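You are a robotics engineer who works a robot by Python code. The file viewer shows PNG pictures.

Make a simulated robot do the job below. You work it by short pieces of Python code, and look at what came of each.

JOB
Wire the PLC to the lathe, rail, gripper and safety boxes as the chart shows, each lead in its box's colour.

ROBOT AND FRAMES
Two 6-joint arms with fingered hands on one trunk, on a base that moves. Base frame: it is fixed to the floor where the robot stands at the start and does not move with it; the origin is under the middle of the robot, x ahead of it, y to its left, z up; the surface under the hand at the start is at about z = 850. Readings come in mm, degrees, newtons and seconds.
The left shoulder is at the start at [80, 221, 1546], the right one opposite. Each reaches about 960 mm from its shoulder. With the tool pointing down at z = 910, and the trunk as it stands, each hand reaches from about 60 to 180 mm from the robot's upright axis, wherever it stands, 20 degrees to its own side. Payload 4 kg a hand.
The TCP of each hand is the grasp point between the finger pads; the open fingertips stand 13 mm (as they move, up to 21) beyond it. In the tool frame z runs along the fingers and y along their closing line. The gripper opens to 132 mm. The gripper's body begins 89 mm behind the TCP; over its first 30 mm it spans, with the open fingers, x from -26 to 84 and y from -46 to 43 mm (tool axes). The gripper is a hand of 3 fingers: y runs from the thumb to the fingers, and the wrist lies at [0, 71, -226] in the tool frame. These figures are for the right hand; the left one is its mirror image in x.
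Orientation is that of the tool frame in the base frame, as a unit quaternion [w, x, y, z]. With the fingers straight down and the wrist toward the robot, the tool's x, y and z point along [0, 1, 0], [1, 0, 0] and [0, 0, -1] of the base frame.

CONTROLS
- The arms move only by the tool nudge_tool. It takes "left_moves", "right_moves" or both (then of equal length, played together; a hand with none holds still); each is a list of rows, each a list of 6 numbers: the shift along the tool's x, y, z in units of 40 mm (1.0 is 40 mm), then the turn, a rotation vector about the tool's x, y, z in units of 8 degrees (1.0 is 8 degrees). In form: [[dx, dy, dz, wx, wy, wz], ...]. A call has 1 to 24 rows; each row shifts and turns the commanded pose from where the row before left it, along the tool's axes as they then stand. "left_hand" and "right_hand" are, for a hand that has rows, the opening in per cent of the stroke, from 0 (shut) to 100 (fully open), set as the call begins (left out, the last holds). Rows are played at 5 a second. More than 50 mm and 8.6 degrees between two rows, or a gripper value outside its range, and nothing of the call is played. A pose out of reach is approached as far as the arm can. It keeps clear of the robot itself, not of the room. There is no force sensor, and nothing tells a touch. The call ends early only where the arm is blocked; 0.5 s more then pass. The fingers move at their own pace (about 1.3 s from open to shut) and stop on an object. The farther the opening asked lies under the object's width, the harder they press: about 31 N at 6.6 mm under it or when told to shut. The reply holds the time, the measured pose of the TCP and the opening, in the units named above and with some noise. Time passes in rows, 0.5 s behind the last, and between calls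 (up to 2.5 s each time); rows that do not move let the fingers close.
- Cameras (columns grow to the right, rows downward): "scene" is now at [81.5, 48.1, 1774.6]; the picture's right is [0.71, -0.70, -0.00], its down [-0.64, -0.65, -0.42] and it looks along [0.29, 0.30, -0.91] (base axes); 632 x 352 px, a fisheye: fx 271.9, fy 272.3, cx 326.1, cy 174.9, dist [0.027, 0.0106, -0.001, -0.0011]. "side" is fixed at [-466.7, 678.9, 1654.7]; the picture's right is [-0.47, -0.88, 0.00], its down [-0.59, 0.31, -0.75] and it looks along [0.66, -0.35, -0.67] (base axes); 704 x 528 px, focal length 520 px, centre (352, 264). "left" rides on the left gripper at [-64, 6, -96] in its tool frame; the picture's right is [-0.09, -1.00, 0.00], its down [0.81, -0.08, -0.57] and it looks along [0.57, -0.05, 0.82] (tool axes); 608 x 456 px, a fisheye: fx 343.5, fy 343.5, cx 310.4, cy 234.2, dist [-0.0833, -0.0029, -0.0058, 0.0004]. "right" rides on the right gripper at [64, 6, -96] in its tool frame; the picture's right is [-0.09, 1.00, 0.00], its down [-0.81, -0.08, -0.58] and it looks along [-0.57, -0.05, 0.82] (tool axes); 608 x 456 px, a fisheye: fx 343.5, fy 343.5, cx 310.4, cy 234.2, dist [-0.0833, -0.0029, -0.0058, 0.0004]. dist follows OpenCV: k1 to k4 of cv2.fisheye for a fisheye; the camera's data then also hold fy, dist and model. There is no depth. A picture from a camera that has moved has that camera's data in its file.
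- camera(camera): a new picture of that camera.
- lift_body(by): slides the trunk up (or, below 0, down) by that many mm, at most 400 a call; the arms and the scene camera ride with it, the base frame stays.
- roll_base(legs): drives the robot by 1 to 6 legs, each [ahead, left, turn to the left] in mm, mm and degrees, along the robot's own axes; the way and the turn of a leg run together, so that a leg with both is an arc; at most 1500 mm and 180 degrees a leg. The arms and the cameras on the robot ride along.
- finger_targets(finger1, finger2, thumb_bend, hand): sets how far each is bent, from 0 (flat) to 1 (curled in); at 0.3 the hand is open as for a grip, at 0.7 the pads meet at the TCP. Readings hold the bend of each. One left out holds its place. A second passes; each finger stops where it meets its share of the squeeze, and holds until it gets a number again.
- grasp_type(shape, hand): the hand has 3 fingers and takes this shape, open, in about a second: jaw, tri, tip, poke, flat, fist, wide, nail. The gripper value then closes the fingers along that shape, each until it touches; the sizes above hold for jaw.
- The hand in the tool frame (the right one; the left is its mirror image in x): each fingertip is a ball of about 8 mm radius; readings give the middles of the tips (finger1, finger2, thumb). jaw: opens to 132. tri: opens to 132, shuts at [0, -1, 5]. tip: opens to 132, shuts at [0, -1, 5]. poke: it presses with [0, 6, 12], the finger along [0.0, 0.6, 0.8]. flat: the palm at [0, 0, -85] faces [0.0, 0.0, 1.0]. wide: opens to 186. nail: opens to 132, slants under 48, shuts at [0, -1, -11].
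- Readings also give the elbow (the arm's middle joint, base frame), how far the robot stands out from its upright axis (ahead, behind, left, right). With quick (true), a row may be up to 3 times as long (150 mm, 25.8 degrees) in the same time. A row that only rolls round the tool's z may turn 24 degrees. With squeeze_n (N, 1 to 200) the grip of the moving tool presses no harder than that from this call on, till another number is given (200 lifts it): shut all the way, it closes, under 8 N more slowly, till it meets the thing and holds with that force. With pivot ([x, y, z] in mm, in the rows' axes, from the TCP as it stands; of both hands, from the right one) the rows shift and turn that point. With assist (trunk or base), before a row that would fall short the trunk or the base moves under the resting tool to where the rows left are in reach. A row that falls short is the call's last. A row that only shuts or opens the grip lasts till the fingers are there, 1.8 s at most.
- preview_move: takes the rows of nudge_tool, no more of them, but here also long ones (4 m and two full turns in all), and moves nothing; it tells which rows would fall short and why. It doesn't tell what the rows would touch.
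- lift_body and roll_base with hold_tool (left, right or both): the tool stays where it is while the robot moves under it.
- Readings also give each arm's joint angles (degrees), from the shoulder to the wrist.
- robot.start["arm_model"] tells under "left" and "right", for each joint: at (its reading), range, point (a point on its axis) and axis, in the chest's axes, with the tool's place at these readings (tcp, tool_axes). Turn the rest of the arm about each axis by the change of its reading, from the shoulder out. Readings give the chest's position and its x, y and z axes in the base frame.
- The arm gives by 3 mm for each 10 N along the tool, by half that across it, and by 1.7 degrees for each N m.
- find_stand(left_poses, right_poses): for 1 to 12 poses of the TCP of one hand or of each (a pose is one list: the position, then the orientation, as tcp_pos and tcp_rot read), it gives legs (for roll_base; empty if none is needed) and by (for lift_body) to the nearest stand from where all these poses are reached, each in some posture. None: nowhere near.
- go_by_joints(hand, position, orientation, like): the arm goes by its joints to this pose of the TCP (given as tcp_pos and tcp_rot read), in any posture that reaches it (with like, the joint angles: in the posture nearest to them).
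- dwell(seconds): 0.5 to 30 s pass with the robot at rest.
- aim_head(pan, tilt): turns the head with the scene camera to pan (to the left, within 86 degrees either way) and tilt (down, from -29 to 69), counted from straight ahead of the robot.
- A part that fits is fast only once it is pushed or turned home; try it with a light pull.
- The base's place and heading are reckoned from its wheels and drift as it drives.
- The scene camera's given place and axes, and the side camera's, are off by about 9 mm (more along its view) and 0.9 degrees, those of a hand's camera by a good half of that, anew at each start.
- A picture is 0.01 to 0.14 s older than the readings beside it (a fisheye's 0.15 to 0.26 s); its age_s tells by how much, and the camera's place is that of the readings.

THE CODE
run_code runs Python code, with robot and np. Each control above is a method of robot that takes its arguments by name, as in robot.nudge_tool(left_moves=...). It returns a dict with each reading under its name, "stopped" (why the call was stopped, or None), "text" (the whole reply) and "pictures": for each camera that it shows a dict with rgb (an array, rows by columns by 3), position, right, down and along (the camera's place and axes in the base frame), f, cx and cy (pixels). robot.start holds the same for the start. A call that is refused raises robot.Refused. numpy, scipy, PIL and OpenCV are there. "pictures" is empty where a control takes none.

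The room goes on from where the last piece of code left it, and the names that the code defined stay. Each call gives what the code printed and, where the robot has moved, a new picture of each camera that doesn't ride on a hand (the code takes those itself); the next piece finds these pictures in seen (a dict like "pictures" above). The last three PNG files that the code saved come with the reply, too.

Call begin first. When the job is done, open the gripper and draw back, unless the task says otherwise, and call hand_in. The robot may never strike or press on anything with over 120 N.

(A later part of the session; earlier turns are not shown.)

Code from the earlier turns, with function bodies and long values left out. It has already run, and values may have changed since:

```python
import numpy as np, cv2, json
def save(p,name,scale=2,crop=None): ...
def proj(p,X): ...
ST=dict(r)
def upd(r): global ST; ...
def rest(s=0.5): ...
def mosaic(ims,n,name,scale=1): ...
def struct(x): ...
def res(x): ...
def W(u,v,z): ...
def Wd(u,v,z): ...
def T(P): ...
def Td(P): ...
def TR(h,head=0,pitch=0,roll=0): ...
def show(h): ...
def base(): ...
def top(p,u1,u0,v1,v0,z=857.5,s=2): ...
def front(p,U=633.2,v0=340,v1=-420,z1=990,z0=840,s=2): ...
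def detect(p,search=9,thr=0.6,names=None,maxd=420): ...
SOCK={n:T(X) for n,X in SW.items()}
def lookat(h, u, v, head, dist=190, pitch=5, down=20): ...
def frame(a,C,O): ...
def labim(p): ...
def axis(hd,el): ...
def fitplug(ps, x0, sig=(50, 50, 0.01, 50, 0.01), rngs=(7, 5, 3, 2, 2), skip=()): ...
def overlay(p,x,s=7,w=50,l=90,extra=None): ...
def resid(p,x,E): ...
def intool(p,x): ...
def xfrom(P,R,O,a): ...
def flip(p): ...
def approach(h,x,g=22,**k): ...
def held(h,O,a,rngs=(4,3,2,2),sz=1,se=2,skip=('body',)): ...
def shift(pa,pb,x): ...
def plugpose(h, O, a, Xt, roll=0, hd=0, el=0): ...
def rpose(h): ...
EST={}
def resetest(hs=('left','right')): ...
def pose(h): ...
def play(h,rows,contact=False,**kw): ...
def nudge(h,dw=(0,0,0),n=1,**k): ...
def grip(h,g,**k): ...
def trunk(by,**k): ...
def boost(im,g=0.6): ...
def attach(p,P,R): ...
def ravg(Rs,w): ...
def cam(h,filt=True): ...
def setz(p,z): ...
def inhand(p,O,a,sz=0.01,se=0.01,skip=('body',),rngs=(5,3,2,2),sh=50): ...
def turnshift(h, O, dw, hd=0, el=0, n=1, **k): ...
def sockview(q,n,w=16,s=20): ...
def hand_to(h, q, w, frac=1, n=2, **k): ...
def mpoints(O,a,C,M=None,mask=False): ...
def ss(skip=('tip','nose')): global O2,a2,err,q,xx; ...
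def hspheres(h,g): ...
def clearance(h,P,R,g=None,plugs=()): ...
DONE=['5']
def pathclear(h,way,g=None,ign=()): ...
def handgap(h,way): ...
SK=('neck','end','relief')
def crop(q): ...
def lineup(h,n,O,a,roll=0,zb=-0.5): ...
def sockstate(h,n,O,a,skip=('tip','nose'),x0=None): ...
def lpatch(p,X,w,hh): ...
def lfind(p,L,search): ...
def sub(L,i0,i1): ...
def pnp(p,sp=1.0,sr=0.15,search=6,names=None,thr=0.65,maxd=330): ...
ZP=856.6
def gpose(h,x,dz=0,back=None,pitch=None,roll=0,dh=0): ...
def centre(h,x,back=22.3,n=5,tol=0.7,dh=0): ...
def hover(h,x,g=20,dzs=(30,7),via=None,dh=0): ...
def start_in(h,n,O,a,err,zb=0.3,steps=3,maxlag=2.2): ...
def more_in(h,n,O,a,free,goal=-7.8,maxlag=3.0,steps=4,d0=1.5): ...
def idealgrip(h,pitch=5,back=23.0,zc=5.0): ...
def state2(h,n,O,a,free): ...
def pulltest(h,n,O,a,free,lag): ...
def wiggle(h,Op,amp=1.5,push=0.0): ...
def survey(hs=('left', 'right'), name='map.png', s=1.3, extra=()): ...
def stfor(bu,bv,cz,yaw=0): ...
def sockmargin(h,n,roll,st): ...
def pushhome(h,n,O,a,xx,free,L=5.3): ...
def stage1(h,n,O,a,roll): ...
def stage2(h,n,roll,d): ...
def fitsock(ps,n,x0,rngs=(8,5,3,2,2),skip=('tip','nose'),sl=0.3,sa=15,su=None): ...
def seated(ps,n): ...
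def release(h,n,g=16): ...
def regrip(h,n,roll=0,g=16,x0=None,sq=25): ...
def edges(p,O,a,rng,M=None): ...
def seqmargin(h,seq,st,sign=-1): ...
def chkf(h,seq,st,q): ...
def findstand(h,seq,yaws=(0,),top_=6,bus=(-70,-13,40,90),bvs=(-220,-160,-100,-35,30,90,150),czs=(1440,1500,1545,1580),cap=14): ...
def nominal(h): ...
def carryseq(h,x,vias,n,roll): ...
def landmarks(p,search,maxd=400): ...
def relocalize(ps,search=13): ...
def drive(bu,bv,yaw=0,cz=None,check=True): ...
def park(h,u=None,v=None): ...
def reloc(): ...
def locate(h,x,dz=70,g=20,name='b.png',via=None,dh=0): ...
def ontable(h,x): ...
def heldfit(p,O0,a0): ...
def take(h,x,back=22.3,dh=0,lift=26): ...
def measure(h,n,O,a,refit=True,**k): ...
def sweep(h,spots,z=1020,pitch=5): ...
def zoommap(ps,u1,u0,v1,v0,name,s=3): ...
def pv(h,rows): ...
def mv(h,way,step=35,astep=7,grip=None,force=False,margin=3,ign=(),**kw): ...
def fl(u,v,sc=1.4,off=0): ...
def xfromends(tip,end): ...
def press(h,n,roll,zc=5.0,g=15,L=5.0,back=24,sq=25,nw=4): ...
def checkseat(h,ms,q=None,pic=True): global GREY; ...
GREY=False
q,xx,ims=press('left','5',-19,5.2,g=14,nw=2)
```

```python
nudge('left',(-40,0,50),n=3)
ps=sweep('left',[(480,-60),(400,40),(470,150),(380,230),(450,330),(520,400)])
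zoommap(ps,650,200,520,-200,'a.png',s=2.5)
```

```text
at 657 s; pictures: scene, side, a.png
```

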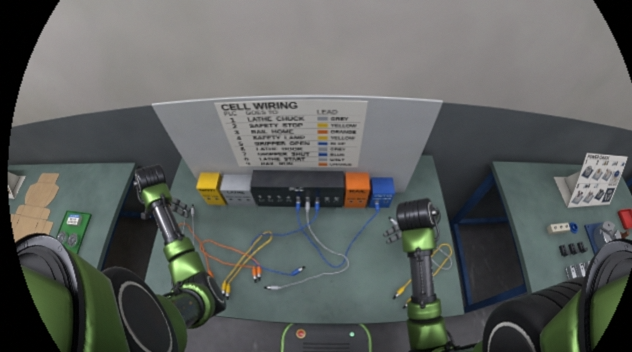

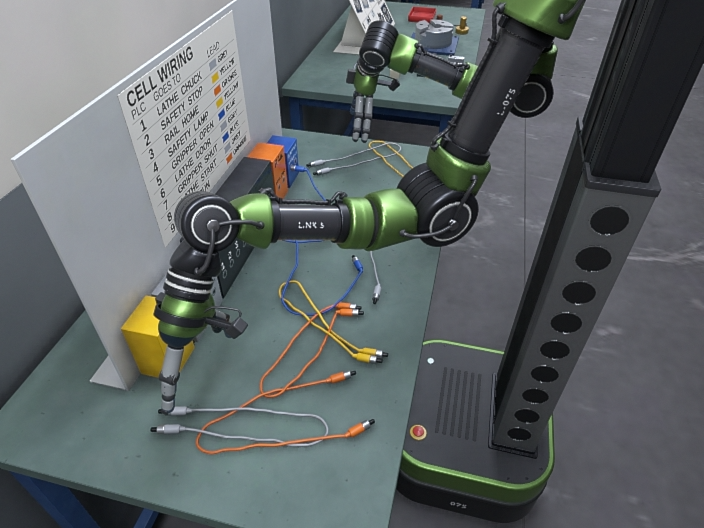

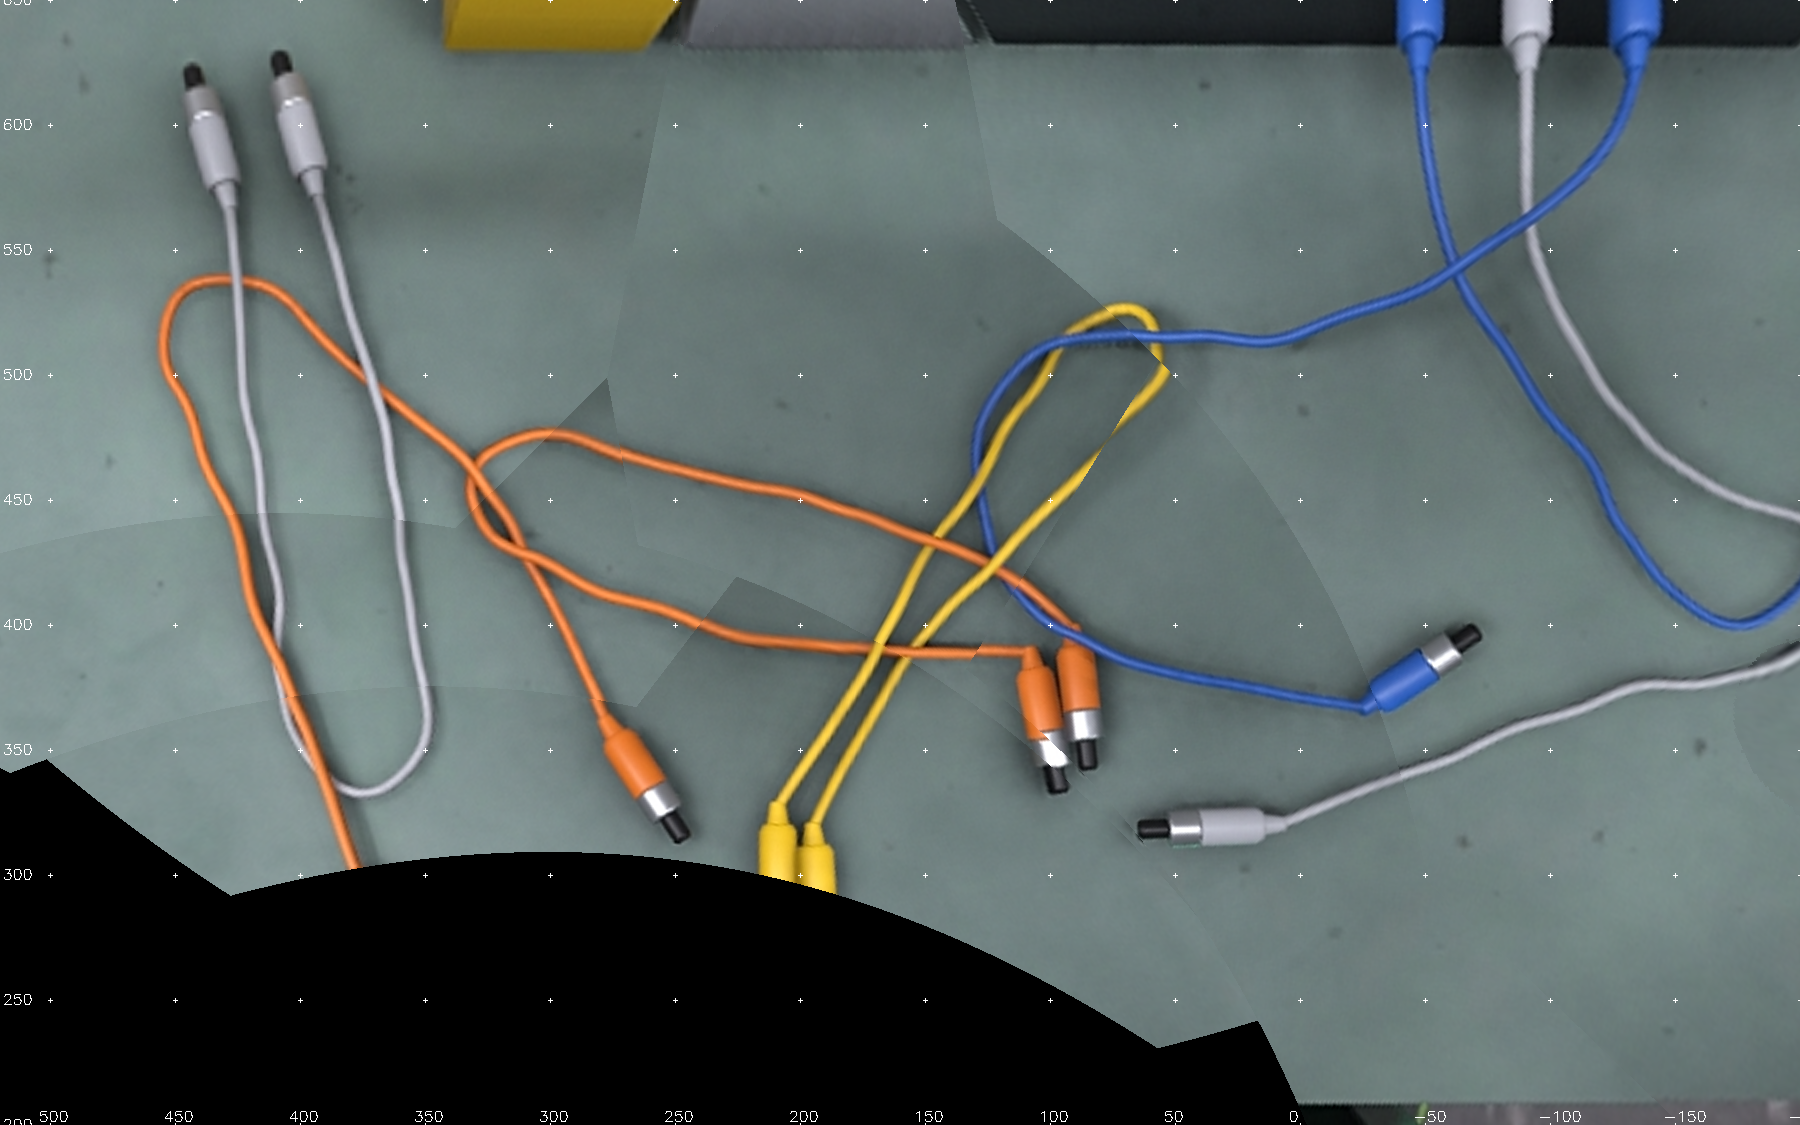

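```python
mv('left',(W(450,330,1020),TR('left',-20,5)))
r=upd(robot.grasp_type(shape='nail',hand='left')); ims=[]
for g in (40,25,18,11,0):
    r=grip('left',g); rest(); print(g,ST['left_grip_width'],{k:v for k,v in ST.items() if k.startswith('left') and ('tip' in k or 'bend' in k)}); ims.append(boost(flip(cam('left'))))
r=upd(robot.grasp_type(shape='jaw',hand='left'))
for g in (18,11):
    r=grip('left',g); rest(); print(g,ST['left_grip_width'],{k:v for k,v in ST.items() if k.startswith('left') and ('tip' in k or 'bend' in k)})
ims.append(boost(flip(cam('left'))))
mosaic(ims,3,'a.png',1)
```

```text
40 52.9 {'left_bend': [0.57, 0.57, 0.48], 'left_fingertips': [[-11.4, 34.2, -8.4], [12.2, 33.4, -7.3], [-0.1, -35.2, -8.3]]}
25 32.6 {'left_bend': [0.64, 0.65, 0.48], 'left_fingertips': [[-12.3, 24.6, -10.5], [12.0, 24.0, -11.2], [-0.1, -25.0, -12.2]]}
18 23.9 {'left_bend': [0.68, 0.68, 0.48], 'left_fingertips': [[-11.6, 19.6, -10.3], [11.6, 19.5, -11.2], [0.0, -20.9, -12.9]]}
11 14.2 {'left_bend': [0.71, 0.71, 0.51], 'left_fingertips': [[-12.4, 14.3, -10.5], [12.1, 15.1, -11.9], [0.0, -16.8, -12.0]]}
0 0.0 {'left_bend': [0.77, 0.77, 0.62], 'left_fingertips': [[-12.0, 1.8, -12.5], [12.3, 2.5, -11.9], [0.1, -2.0, -14.3]]}
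18 24.1 {'left_bend': [0.63, 0.63, 0.63], 'left_fingertips': [[-12.1, 19.6, 5.0], [11.6, 19.4, 5.4], [0.1, -20.8, 3.9]]}
11 14.9 {'left_bend': [0.66, 0.66, 0.65], 'left_fingertips': [[-11.3, 14.3, 4.8], [12.2, 14.4, 5.0], [0.2, -16.2, 3.2]]}
at 675 s; pictures: scene, side, a.png
```

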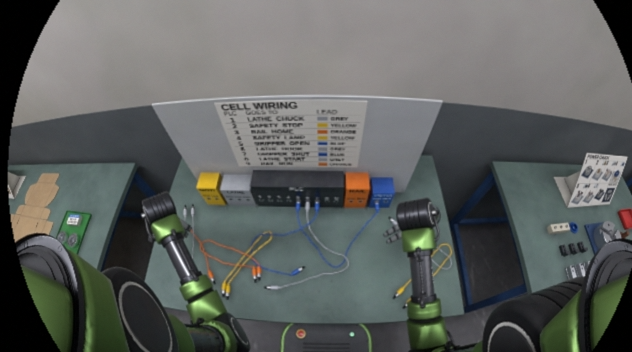

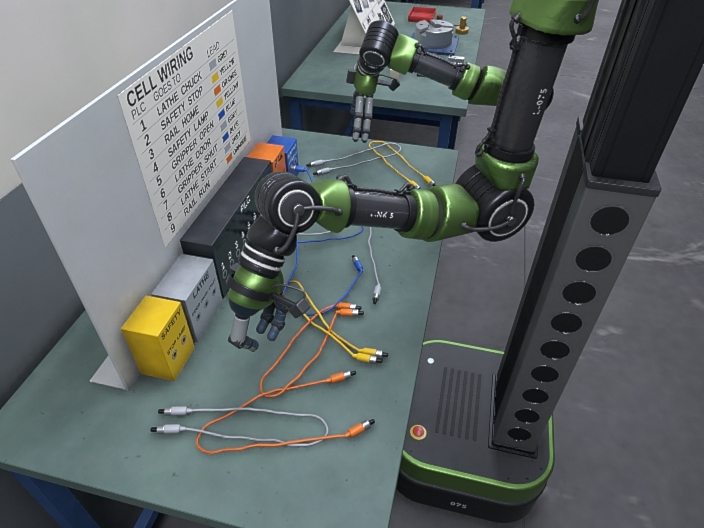

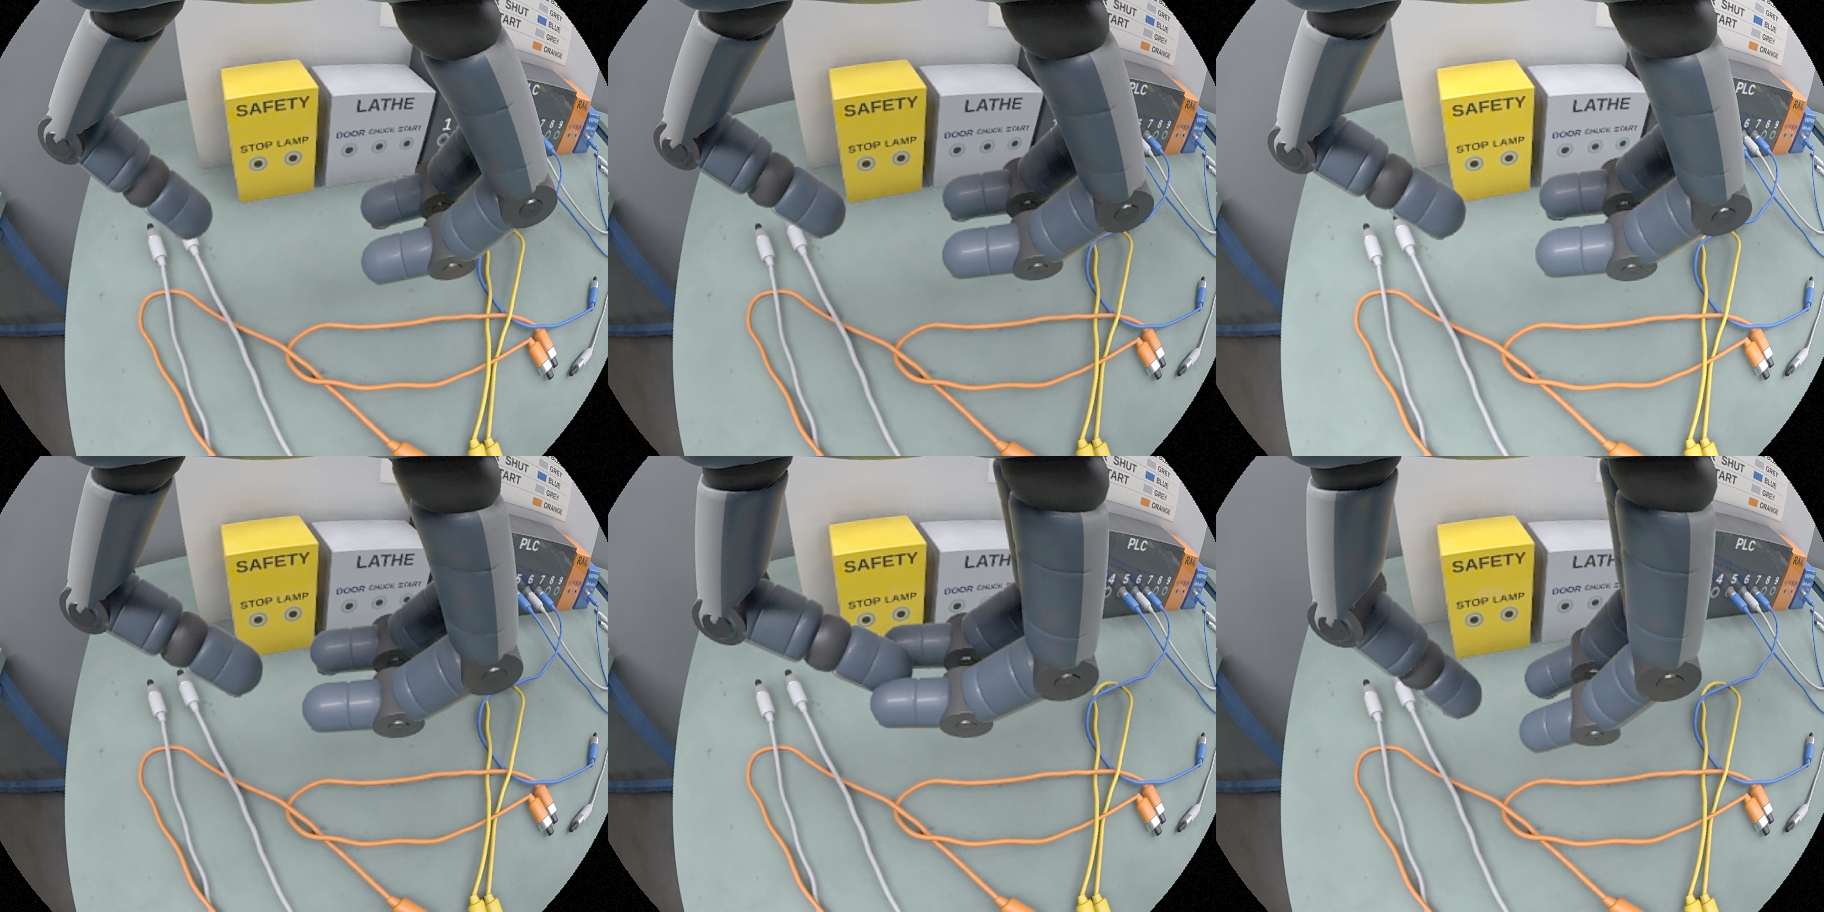

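```python
SHAPE={'left':'jaw','right':'jaw'}
_hs_jaw=hspheres
def hspheres(h,g):
    if SHAPE[h]=='jaw' or g>60: return _hs_jaw(h,g)
    s=1 if h=='right' else -1; o=g/2; S=[]
    for x in(12,-12):
        pts=[(o+8,-11,8.5),(o+34,-16,9.5),(54+0.42*(o-7),-45,11),(26,-90,11)]
        for A,B in zip(pts[:-1],pts[1:]):
            for t in(0,.33,.66): y,z,r=np.array(A)*(1-t)+np.array(B)*t; S.append((x,y,z,r))
    pts=[(-o-8.5,-12,9.5),(-o-28,-22,10),(-60-0.42*(o-7),-45,11),(-27,-85,12)]
    for A,B in zip(pts[:-1],pts[1:]):
        for t in(0,.33,.66): y,z,r=np.array(A)*(1-t)+np.array(B)*t; S.append((0,y,z,r))
    S+=[(0,-17,-112,28),(0,15,-112,28),(s*72,6,-108,19),(s*45,6,-112,12),(-s*35,-10,-106,9),(-s*35,-10,-122,9),(0,15,-160,35),(0,40,-190,38),(0,71,-226,70)]
    return np.array(S,float)
def shape(h,s):
    if SHAPE[h]!=s: upd(robot.grasp_type(shape=s,hand=h)); SHAPE[h]=s
grip('left',100)
h='right'; x=np.array([392,-62,ZP,-60,0]); n='SHUT'; roll=20
seq=carryseq(h,x,[(400,-150,890,-70,0),(430,-380,890,-60,0)],n,roll)
print(seqmargin(h,seq,ST)); 
out=findstand(h,seq)
print(ST['trunk travel left (down, up)'],base())
```

```text
(np.float64(-13.742212600113248), array([ -48.83,   18.86,    0.  ,   68.99,   12.14, -126.42,   23.72]))
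[-794.0, 46.0] [  30.83 -152.38    0.13 1542.4 ]
at 677 s; pictures: scene, side
```

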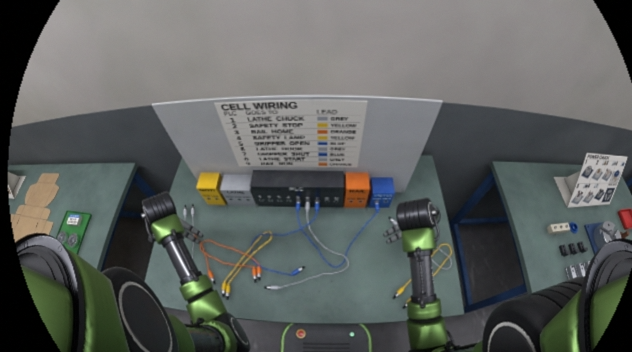

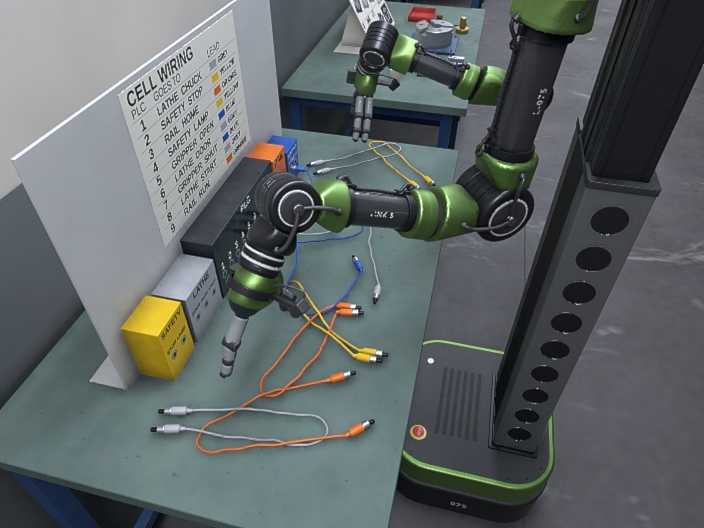

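```python
h='left'; roll=10
seq=carryseq(h,x,[(400,-150,890,-70,0),(430,-380,890,-60,0)],n,roll)
print(seqmargin(h,seq,ST)); 
out=findstand(h,seq)
print(sockmargin('left','OPEN',0,ST),sockmargin('left','SHUT',10,ST),sockmargin('right','OPEN',0,ST),sockmargin('right','SHUT',20,ST))
```

```text
(-50, array([ -33.86,  -20.75,    0.  ,  112.24,  -36.16,  -72.52, -109.75]))
-99 -99 18.49837856998741 26.469538162153555
at 677 s; pictures: none, as the robot has not moved
```

```python
GREY=False
mv('right',(W(560,-335,960),TR('right',0,5)),grip=15)
q,xx,ims=press('right','OPEN',0,5.0,g=15,nw=2)
nudge('right',(-30,0,40),n=3)
ps2=sweep('right',[(500,-250),(420,-180),(420,-330),(520,-450),(400,-480)])
zoommap(ps2,650,200,50,-650,'b.png',s=2.4); mosaic(ims,5,'a.png',1.2)
```

```text
before OPEN [-0.44 -0.08  0.03  0.12  0.  ] 0.29 4
at grip, off [-0.73  0.48  0.49]
closed [-24.51  -0.24   6.64] [-1.   -0.02  0.09] 11.3 [-0.26 -0.78 -0.94]
  plug [ 0.69  0.07 -0.16 -1.7  -0.53] e 0.20 slip 0.71 lag [-3.3  -0.62 -0.9 ] w 10.7 2
  plug [ 0.77  0.15 -0.61 -1.74 -0.61] e 0.16 slip 0.45 lag [-4.65 -0.43 -1.31] w 10.4 2
  plug [ 0.89  0.19 -0.74 -1.97 -0.68] e 0.24 slip 0.49 lag [-4.92 -0.12 -1.41] w 11.1 2
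after OPEN [ 0.36  0.22 -0.01 -0.23 -0.02] 0.42
at 713 s; pictures: scene, side, b.png, a.png
```

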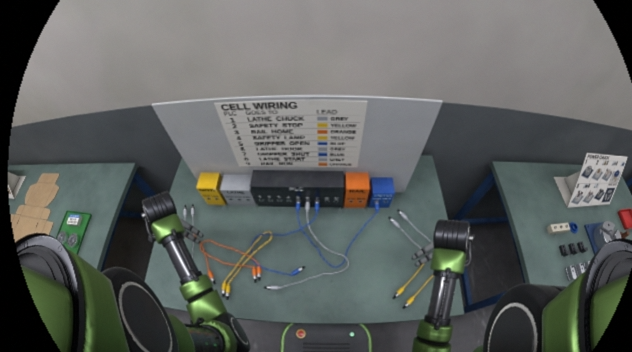

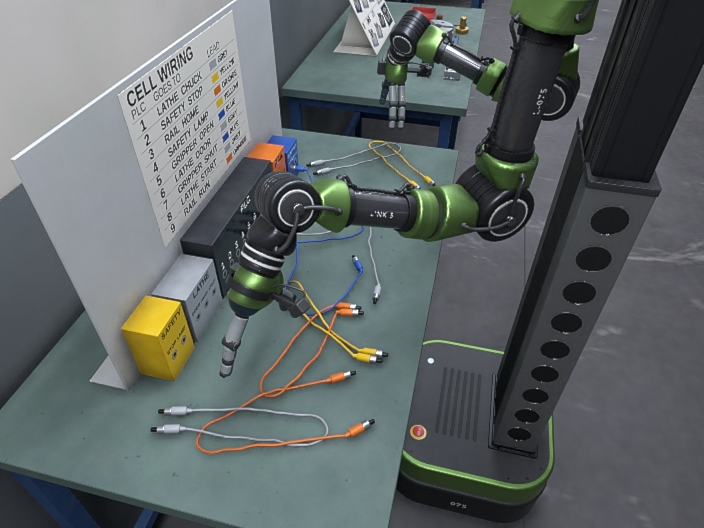

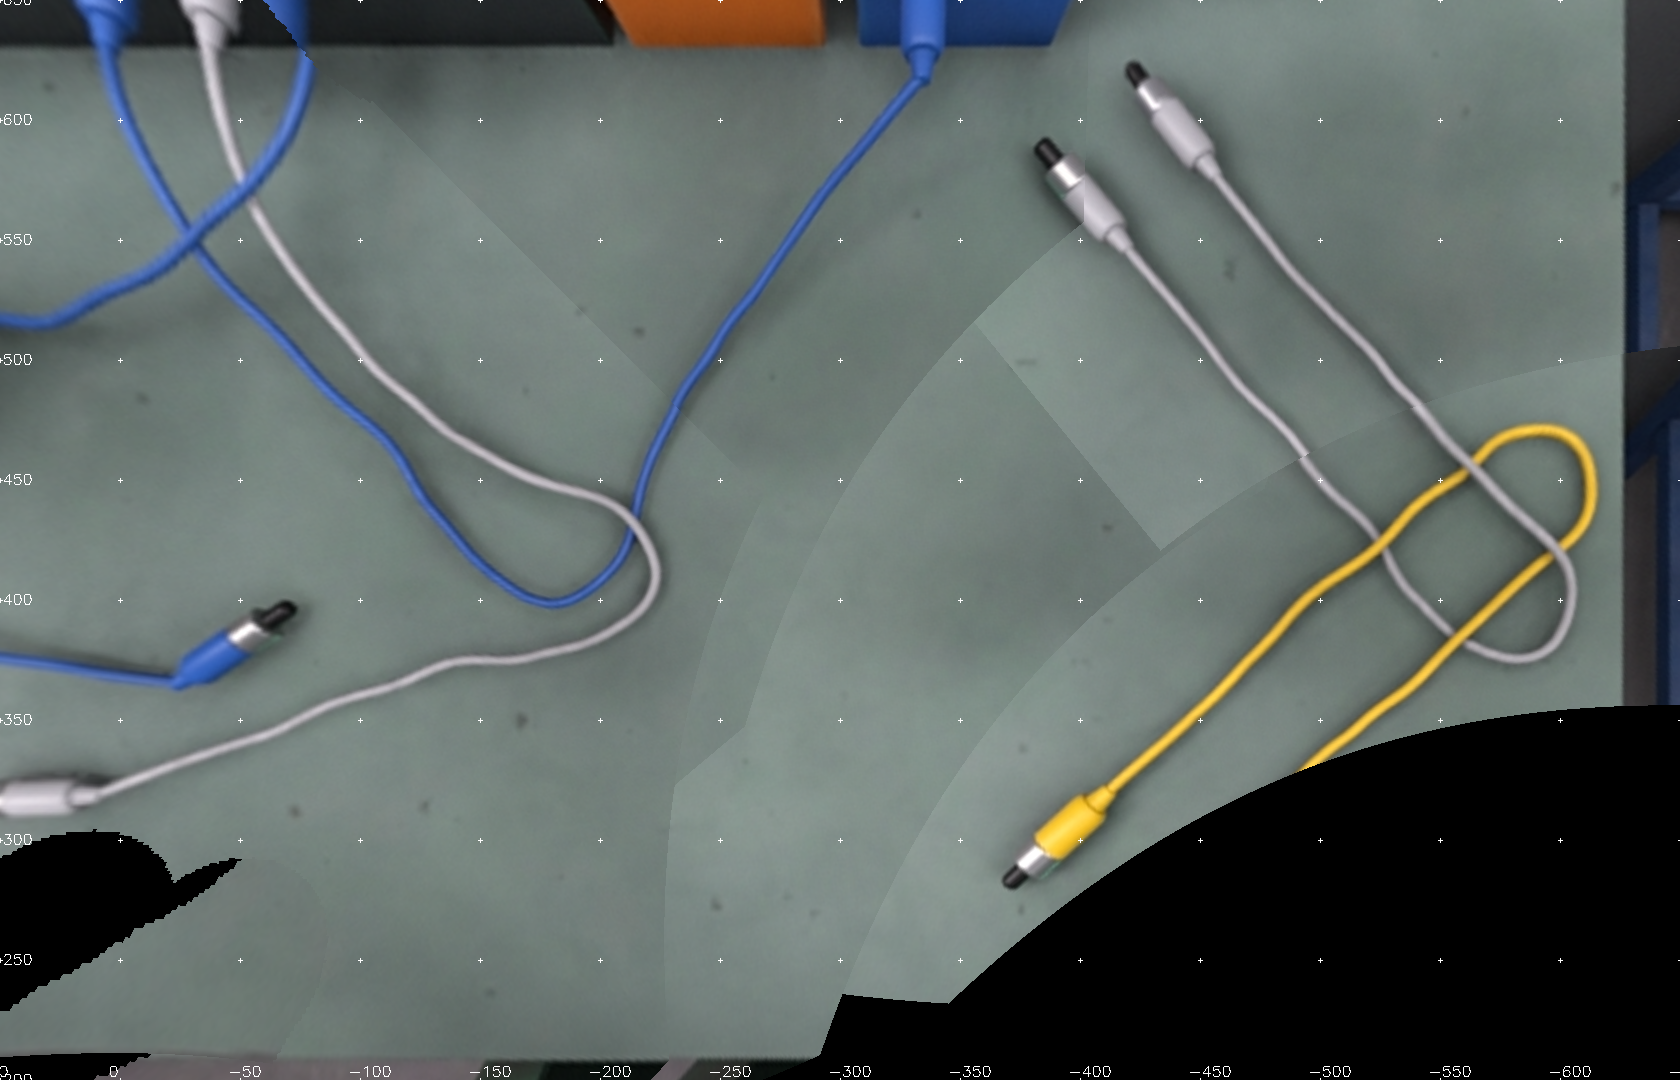

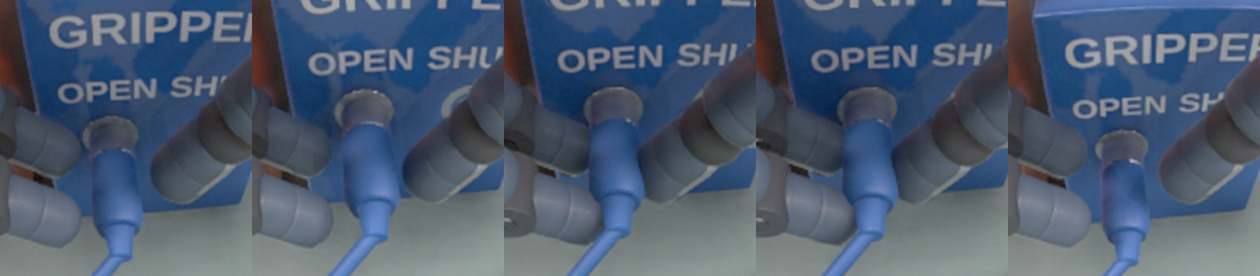

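```python
mv('right',(W(430,-520,1030),TR('right',20,5)))
h='left'; GREY=False
mv(h,(W(420,60,1000),TR(h,-45,5)),grip=20)
x,p=locate(h,[390,-61,ZP,-58,0],dz=70)
x,p,ims=hover(h,x,dzs=(25,7))
O,a,im=take(h,x)
mosaic(ims+im,5,'a.png',0.8)
```

```text
located [392.79 -61.14 856.6  -55.86   0.  ] 0.26
dz 25 [391.92 -61.24 856.6  -55.86   0.  ] 0.31
dz 7 [392.14 -61.32 856.6  -55.62   0.  ] 0.43
 O [21.71 -0.49  8.8 ] a [1.   0.   0.05] e 0.35 cmd [378.89 -42.84 863.1 ] read [378.46 -42.33 864.3 ]
{'body': 0.51, 'end': -0.77, 'front': -0.28, 'joint': 0.03, 'neck': 0.65, 'nose': 0.04, 'relief': -0.44, 'ring': -0.2, 'tip': 0.26}
held [21.04 -1.83  8.77] [ 1.   -0.05  0.05] 0.4 12.0
lifted [20.76 -1.75  8.75] [ 1.   -0.05  0.05] 0.42 11.6
at 729 s; pictures: scene, side, b.png, a.png
```

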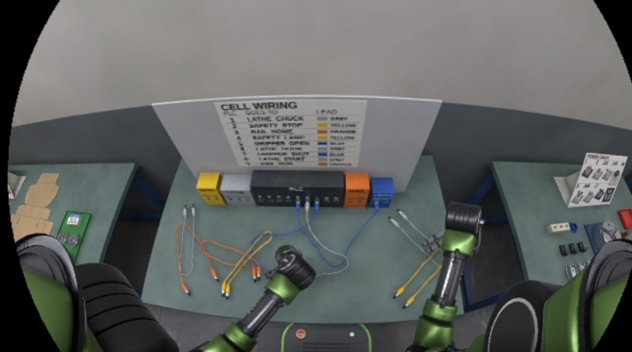

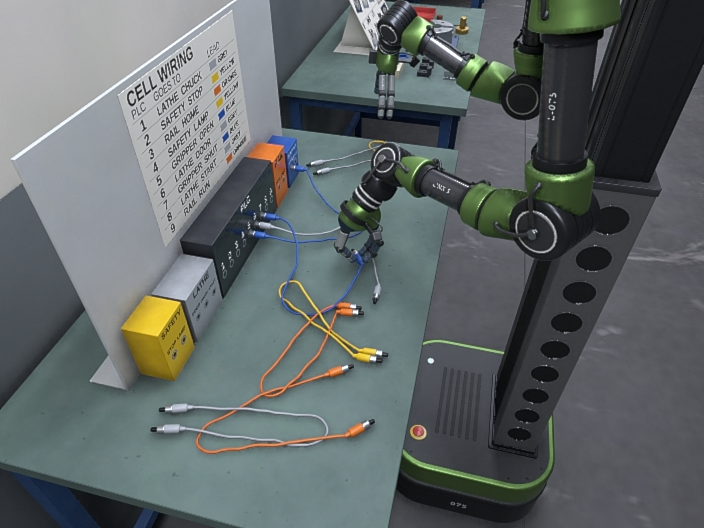

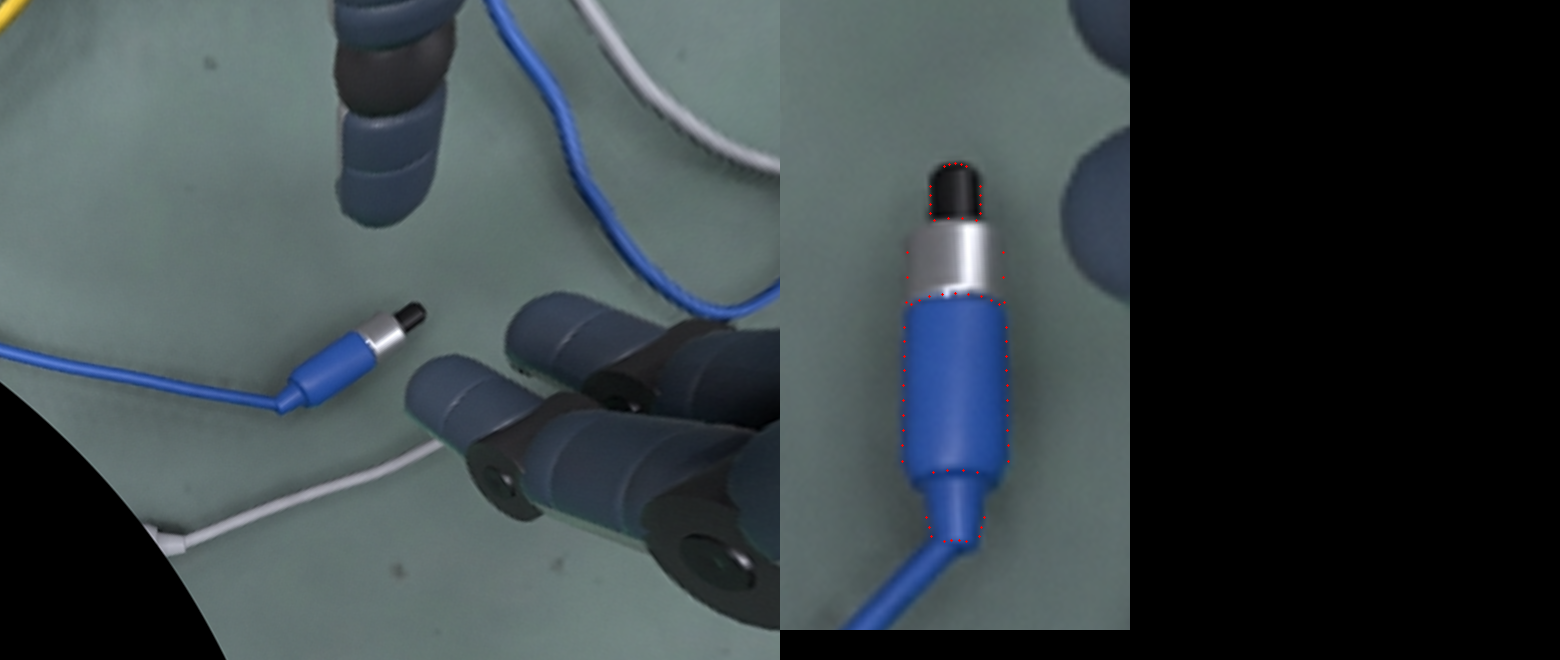

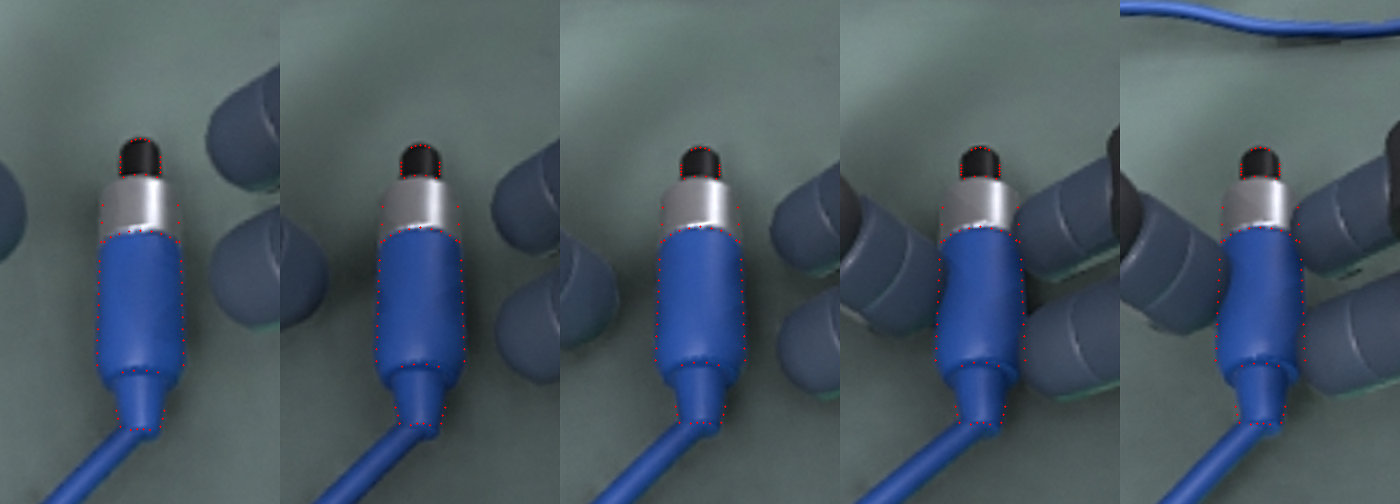

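```python
def putdown(h,O,a,u,v,hd,via=(),g=20,up=30,zt=ZP+0.6,step=14):
    mv(h,list(via)+[plugpose(h,O,a,[u,v,ZP+12],0,hd=hd)],step=step,astep=5)
    mv(h,plugpose(h,O,a,[u,v,zt],0,hd=hd),step=4,contact=True,margin=0,force=True) if False else nudge(h,(0,0,zt-ZP-12),n=3,contact=True)
    grip(h,g); nudge(h,(0,0,up),n=3); rest(); resetest([h]); p=cam(h)
    x,e,E=fitplug([p],[u,v,ZP,hd,0],rngs=(10,6,3,2,2),skip=SK); print('put down',x,round(e,2)); return x,p
x,p=putdown(h,O,a,428,-65,-80,up=45)
shape(h,'nail'); grip(h,18); rest()
def npose(h,x,dz=0,back=22.5,dh=0,pitch=0):
    a=axis(x[3],0); R=TR(h,x[3]+dh,pitch); P=W(*x[:3])-a*back+R[:,1]*0.5; P[2]=ZN[h]+dz; return P,R
ZN={'left':848.0,'right':848.9}
p=cam(h); x,e,E=fitplug([p],x,rngs=(10,6,3,2,2),skip=SK); print(x,e)
mv(h,npose(h,x,14),step=15); rest(); p=cam(h); x,e,E=fitplug([p],x,rngs=(6,3,2,2),skip=SK); print(x,e,intool(p,x))
ims=[overlay(p,x),boost(flip(p))]
mv(h,npose(h,x,4),step=5); 
for i in range(4):
    nudge(h,(0,0,-2),contact=True); rest(); print('cmd',T(pose(h)[0]),'read',T(rpose(h)[0]),ST['left_fingertips'])
p=cam(h,False); ims+=[boost(flip(p))]
mosaic(ims,3,'a.png',1)
```

```text
put down [428.  -65.  856.6 -80.    0. ] 0.0
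[428.  -65.  856.6 -80.    0. ] 0.0
[428.  -65.  856.6 -80.    0. ] 0.0 (array([21.66, -0.14,  4.84]), array([ 1., -0.,  0.]))
far off [ 2.57 -0.95  6.6 ]
Traceback (most recent call last):
  File "code107", line 14, in <module>
    mv(h,npose(h,x,4),step=5);
    ~~^^^^^^^^^^^^^^^^^^^^^^^
  File "code80", line 17, in mv
    if np.linalg.norm(EST[h]['last'])>5 and not kw.get('contact'): print(r['text'][:600]); raise RuntimeError('stopped short')
                      ~~~~~~^^^^^^^^
KeyError: 'last'
at 741 s; pictures: scene, side
```

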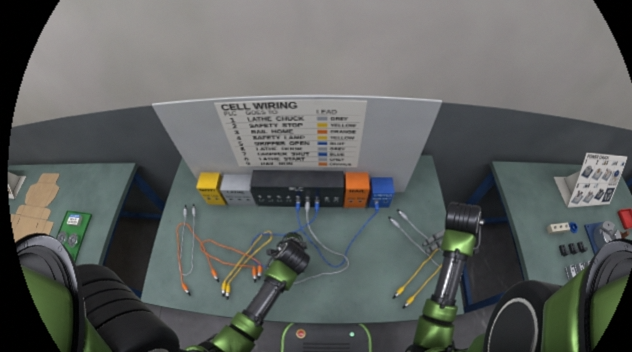

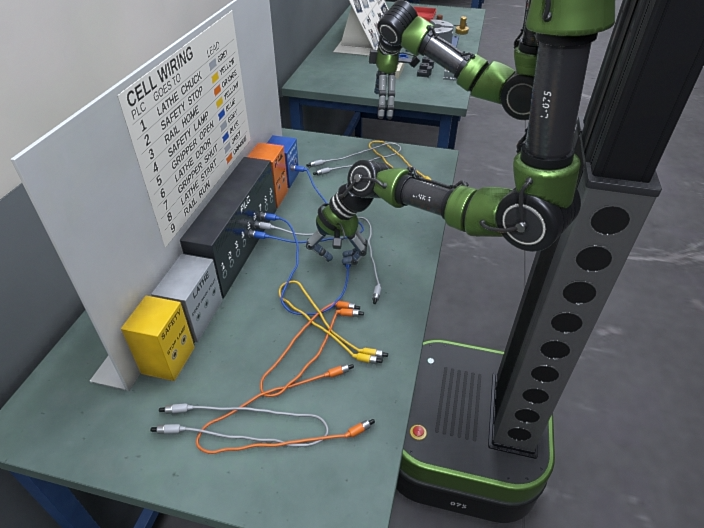

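```python
def resetest(hs=('left','right')):
    for h_ in hs:
        P,R=rpose(h_); EST[h_]=dict(P=P,R=R,var=0.6,last=EST.get(h_,{}).get('last',np.zeros(3)))
p0=cam(h,False)
nudge(h,(0,0,55),n=5,contact=True); rest(); resetest([h]); p=cam(h); show(h)
mosaic([boost(flip(p0)),boost(flip(p)),top(p,510,340,60,-140,z=ZP,s=3)],3,'a.png',1)
```

```text
left UVZ [424.48 -43.65 906.6 ] head -80.1 z [-0. -0. -1.] grip 24.5 q [-27.4, -16.4, 0.0, 106.2, -26.9, -59.1, -135.1]
at 743 s; pictures: scene, side, a.png
```

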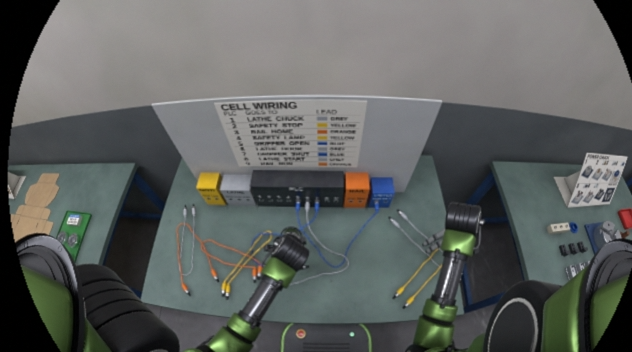

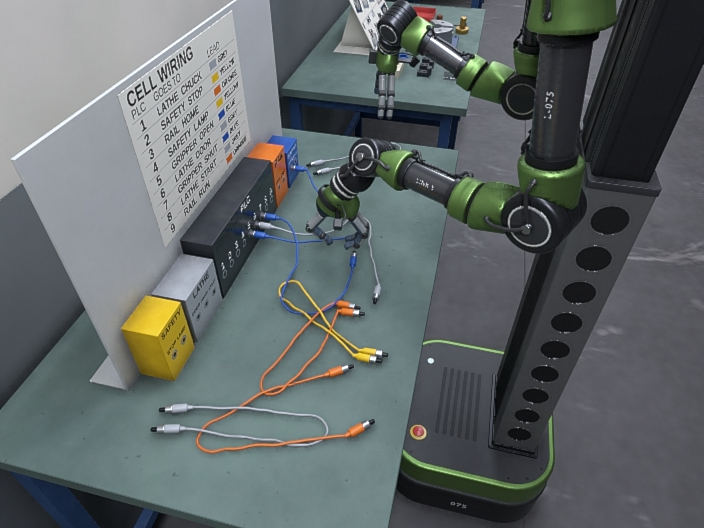

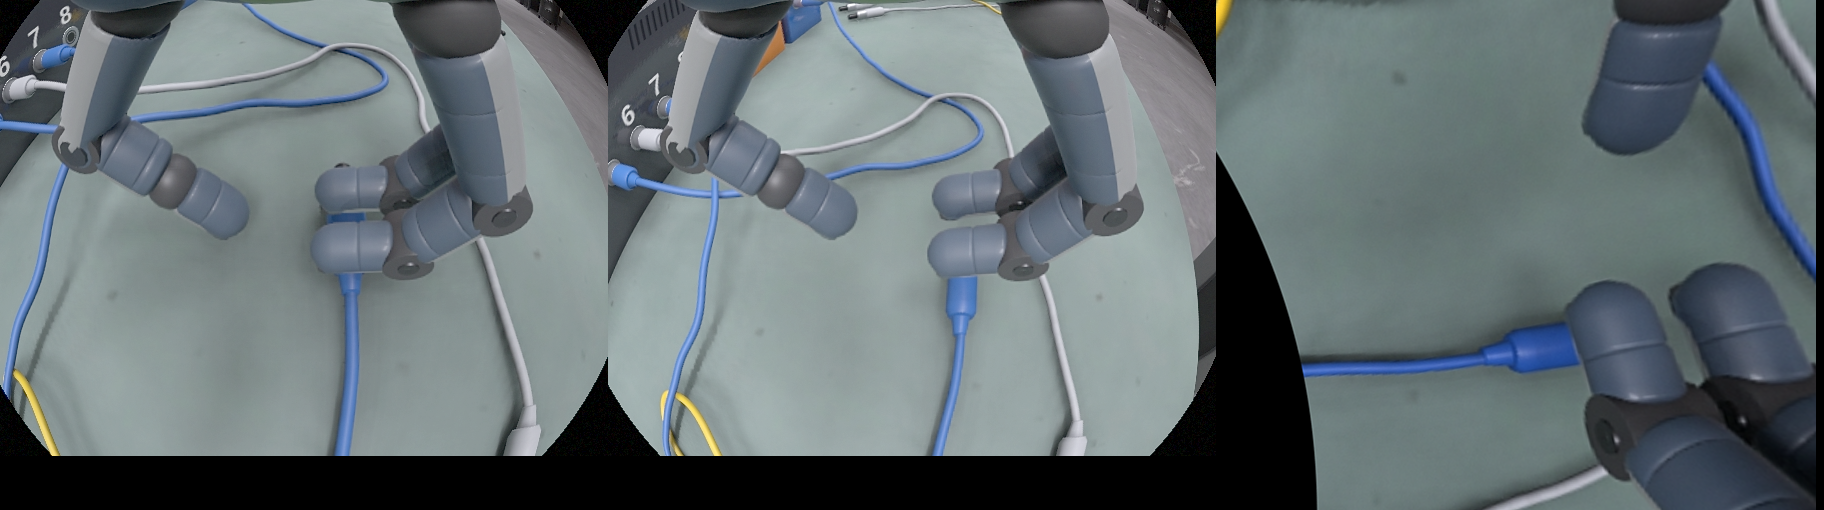

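```python
def handmask(p,g=None):
    hh,ww=p['rgb'].shape[:2]; m=np.ones((hh,ww),np.uint8); S=hspheres(p['h'],p.get('g',ST[p['h']+'_grip_width']) if g is None else g); S=S[S[:,2]>-92]; C=p['P']+S[:,:3]@p['R'].T
    for c_,u_,r_ in zip(C,proj(p,C),S[:,3]): cv2.circle(m,(int(u_[0]),int(u_[1])),int(343*(r_+1)/np.linalg.norm(c_-p['position'])),0,-1)
    return m
def findplug(p,x0,col,rad=45,dhd=60,z=None,ncand=1):
    z=ZP+1.5 if z is None else z; Hh=int(rad+60); q=dict(p); im=np.asarray(p['rgb']).astype(np.uint8).copy()
    t=top(p,x0[0]+Hh,x0[0]-Hh,x0[1]+Hh,x0[1]-Hh,z=z,s=1).astype(np.uint8)
    q['rgb']=np.repeat(handmask(p)[...,None]*255,3,2); vis=top(q,x0[0]+Hh,x0[0]-Hh,x0[1]+Hh,x0[1]-Hh,z=z,s=1)[...,0]>200
    vis&=t.sum(2)>12
    lab=cv2.cvtColor(t.astype(np.float32)/255,cv2.COLOR_RGB2LAB); L_,A_,B_=lab[...,0],lab[...,1],lab[...,2]; bl,ba,bb=[np.median(c[vis]) for c in(L_,A_,B_)]
    M={'b':B_<-25,'y':(B_>35)&(A_<16),'o':(A_>18)&(B_>20),'g':(A_>ba+5)&(L_>bl)&(abs(B_)<16)}[col]
    M=(M&vis).astype(np.float32); Dk=((L_<bl*0.55)&vis&(abs(B_)<15)).astype(np.float32)
    J,I=np.mgrid[-45:46,-45:46]; du,dv=-J,-I; out=[]
    for hd in np.arange(x0[3]-dhd,x0[3]+dhd+1,5):
        c,s=np.cos(np.radians(hd)),np.sin(np.radians(hd)); al=du*c+dv*s; la=abs(-du*s+dv*c)
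        K1=((al<-13)&(al>-36)&(la<6.5)).astype(np.float32); K1/=K1.sum(); K2=((al<-5)&(al>-36)&(la>9)&(la<12)).astype(np.float32); K2/=K2.sum()
        K3=((al>1)&(al<11)&(la<3)).astype(np.float32); K3/=K3.sum(); K4=((al<-2)&(al>-9)&(la<5)).astype(np.float32); K4/=K4.sum()
        sc=cv2.filter2D(M,-1,K1-0.3*K2-(0.3*K4 if col!='g' else 0))+0.7*cv2.filter2D(Dk,-1,K3)
        sub=sc[Hh-int(rad):Hh+int(rad),Hh-int(rad):Hh+int(rad)]; jj,ii=np.mgrid[0:sub.shape[0],0:sub.shape[1]]; sub=sub-0.001*np.hypot(jj-rad,ii-rad)
        j,i=np.unravel_index(sub.argmax(),sub.shape); out.append((float(sub.max()),x0[0]+int(rad)-j,x0[1]+int(rad)-i,hd))
    out.sort(reverse=True); s_,u,v,hd=out[0]
    if s_<1.0: raise RuntimeError(f'plug not found {out[0]}')
    return np.array([u,v,ZP,hd,0.]),s_
def fitok(p,x,rngs=(7,5,3,2,2)):
    y,e,E=fitplug([p],x,rngs=rngs,skip=SK); wgt=E[0][2]; K=E[0][3]
    frac=np.mean([w_>0.1 for w_,k in zip(wgt,K) if k not in SK])
    if e<0.02 or e>0.75 or frac<0.6: raise RuntimeError(f'bad fit {y} e {e} frac {frac}')
    return y,e
def look(h,x,col,rad=45,dhd=60):
    global GREY
    GREY=(col=='g'); rest(); p=cam(h); y,s_=findplug(p,x,col,rad,dhd); y,e=fitok(p,y); print('look',y,'score %.2f e %.2f'%(s_,e)); return y,p
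mv(h,npose(h,np.array([398,-62,ZP,-84,0]),50),step=15)
x,p=look(h,[398,-62,ZP,-84,0],'b')
mosaic([overlay(p,x),top(p,510,340,60,-140,z=ZP,s=3)],2,'a.png',1)
```

```text
look [398.17 -75.9  856.6  -80.96   0.  ] score 1.52 e 0.21
at 745 s; pictures: scene, side, a.png
```

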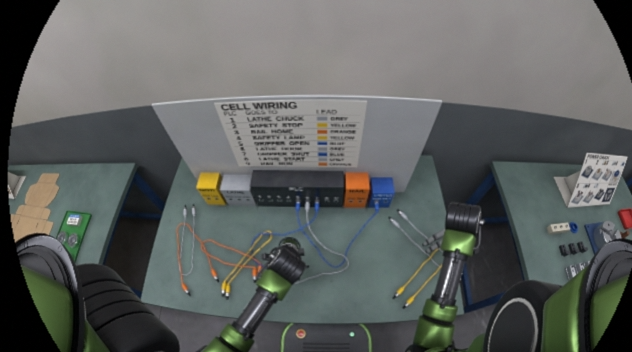

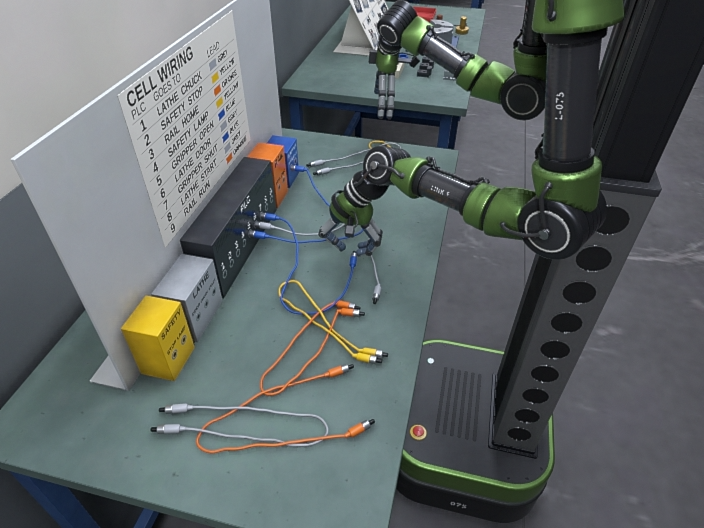

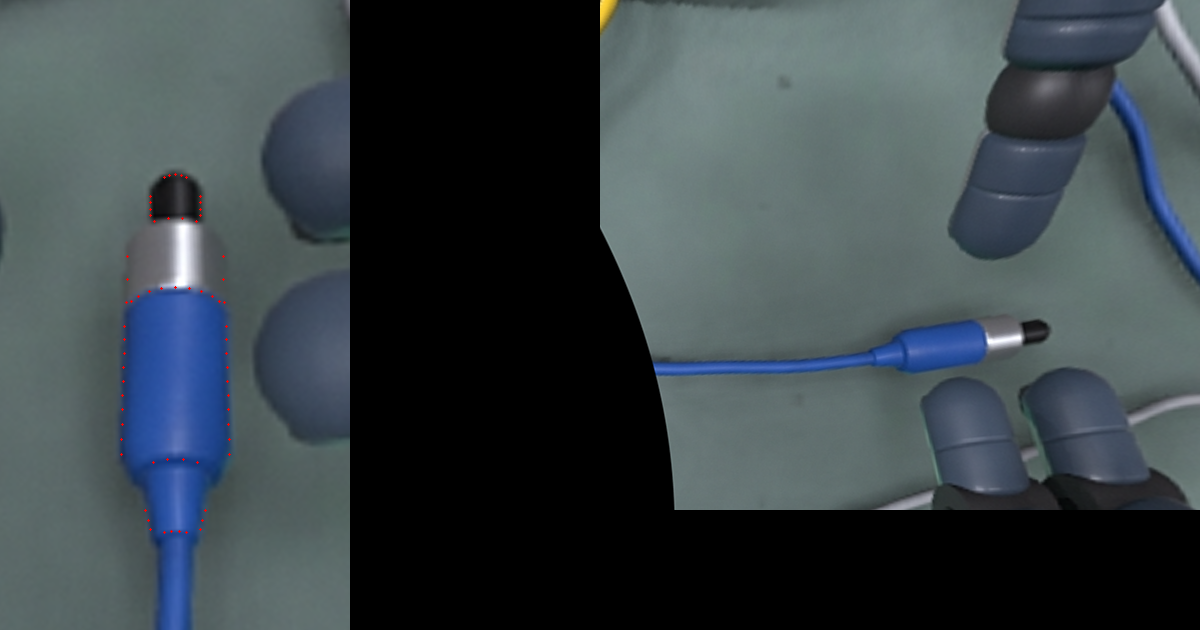

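```python
mv(h,npose(h,x,16),step=15); rest(); p=cam(h); x,e=fitok(p,x); print(x,e,intool(p,x))
mv(h,npose(h,x,5),step=5,contact=True); rest(); p=cam(h); x,e=fitok(p,x); print(x,e,intool(p,x))
ims=[overlay(p,x),boost(flip(p))]
for i in range(4):
    nudge(h,(0,0,-2),contact=True); rest(); r1=T(rpose(h)[0]); rest(); print('cmd',T(pose(h)[0]),'read',(r1+T(rpose(h)[0]))/2,ST['left_fingertips'])
p=cam(h,False); ims+=[boost(flip(p))]
mosaic(ims,3,'a.png',1)
```

```text
[397.28 -76.   856.6  -81.02   0.  ] 0.30416902215805736 (array([22.14,  0.08,  6.26]), array([ 1.,  0., -0.]))
[397.58 -76.52 856.6  -81.12   0.  ] 0.4194604033575559 (array([23.31, -0.3 , -3.3 ]), array([ 1.,  0., -0.]))
cmd [393.27 -53.86 851.  ] read [392.28 -52.89 851.1 ] [[-11.3, 20.4, -11.2], [11.9, 20.0, -11.0], [0.0, -21.4, -12.3]]
cmd [393.27 -53.86 849.  ] read [393.91 -52.9  848.8 ] [[-11.3, 20.4, -11.2], [11.9, 20.0, -11.0], [0.0, -21.4, -12.3]]
cmd [393.27 -53.86 847.  ] read [394.04 -53.12 847.55] [[-11.3, 20.4, -11.2], [11.9, 20.0, -11.0], [0.0, -21.4, -12.3]]
cmd [393.27 -53.86 845.  ] read [394.64 -53.18 847.55] [[-11.3, 20.4, -11.2], [11.9, 20.0, -11.0], [0.4, -20.1, -12.4]]
at 754 s; pictures: scene, side, a.png
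```

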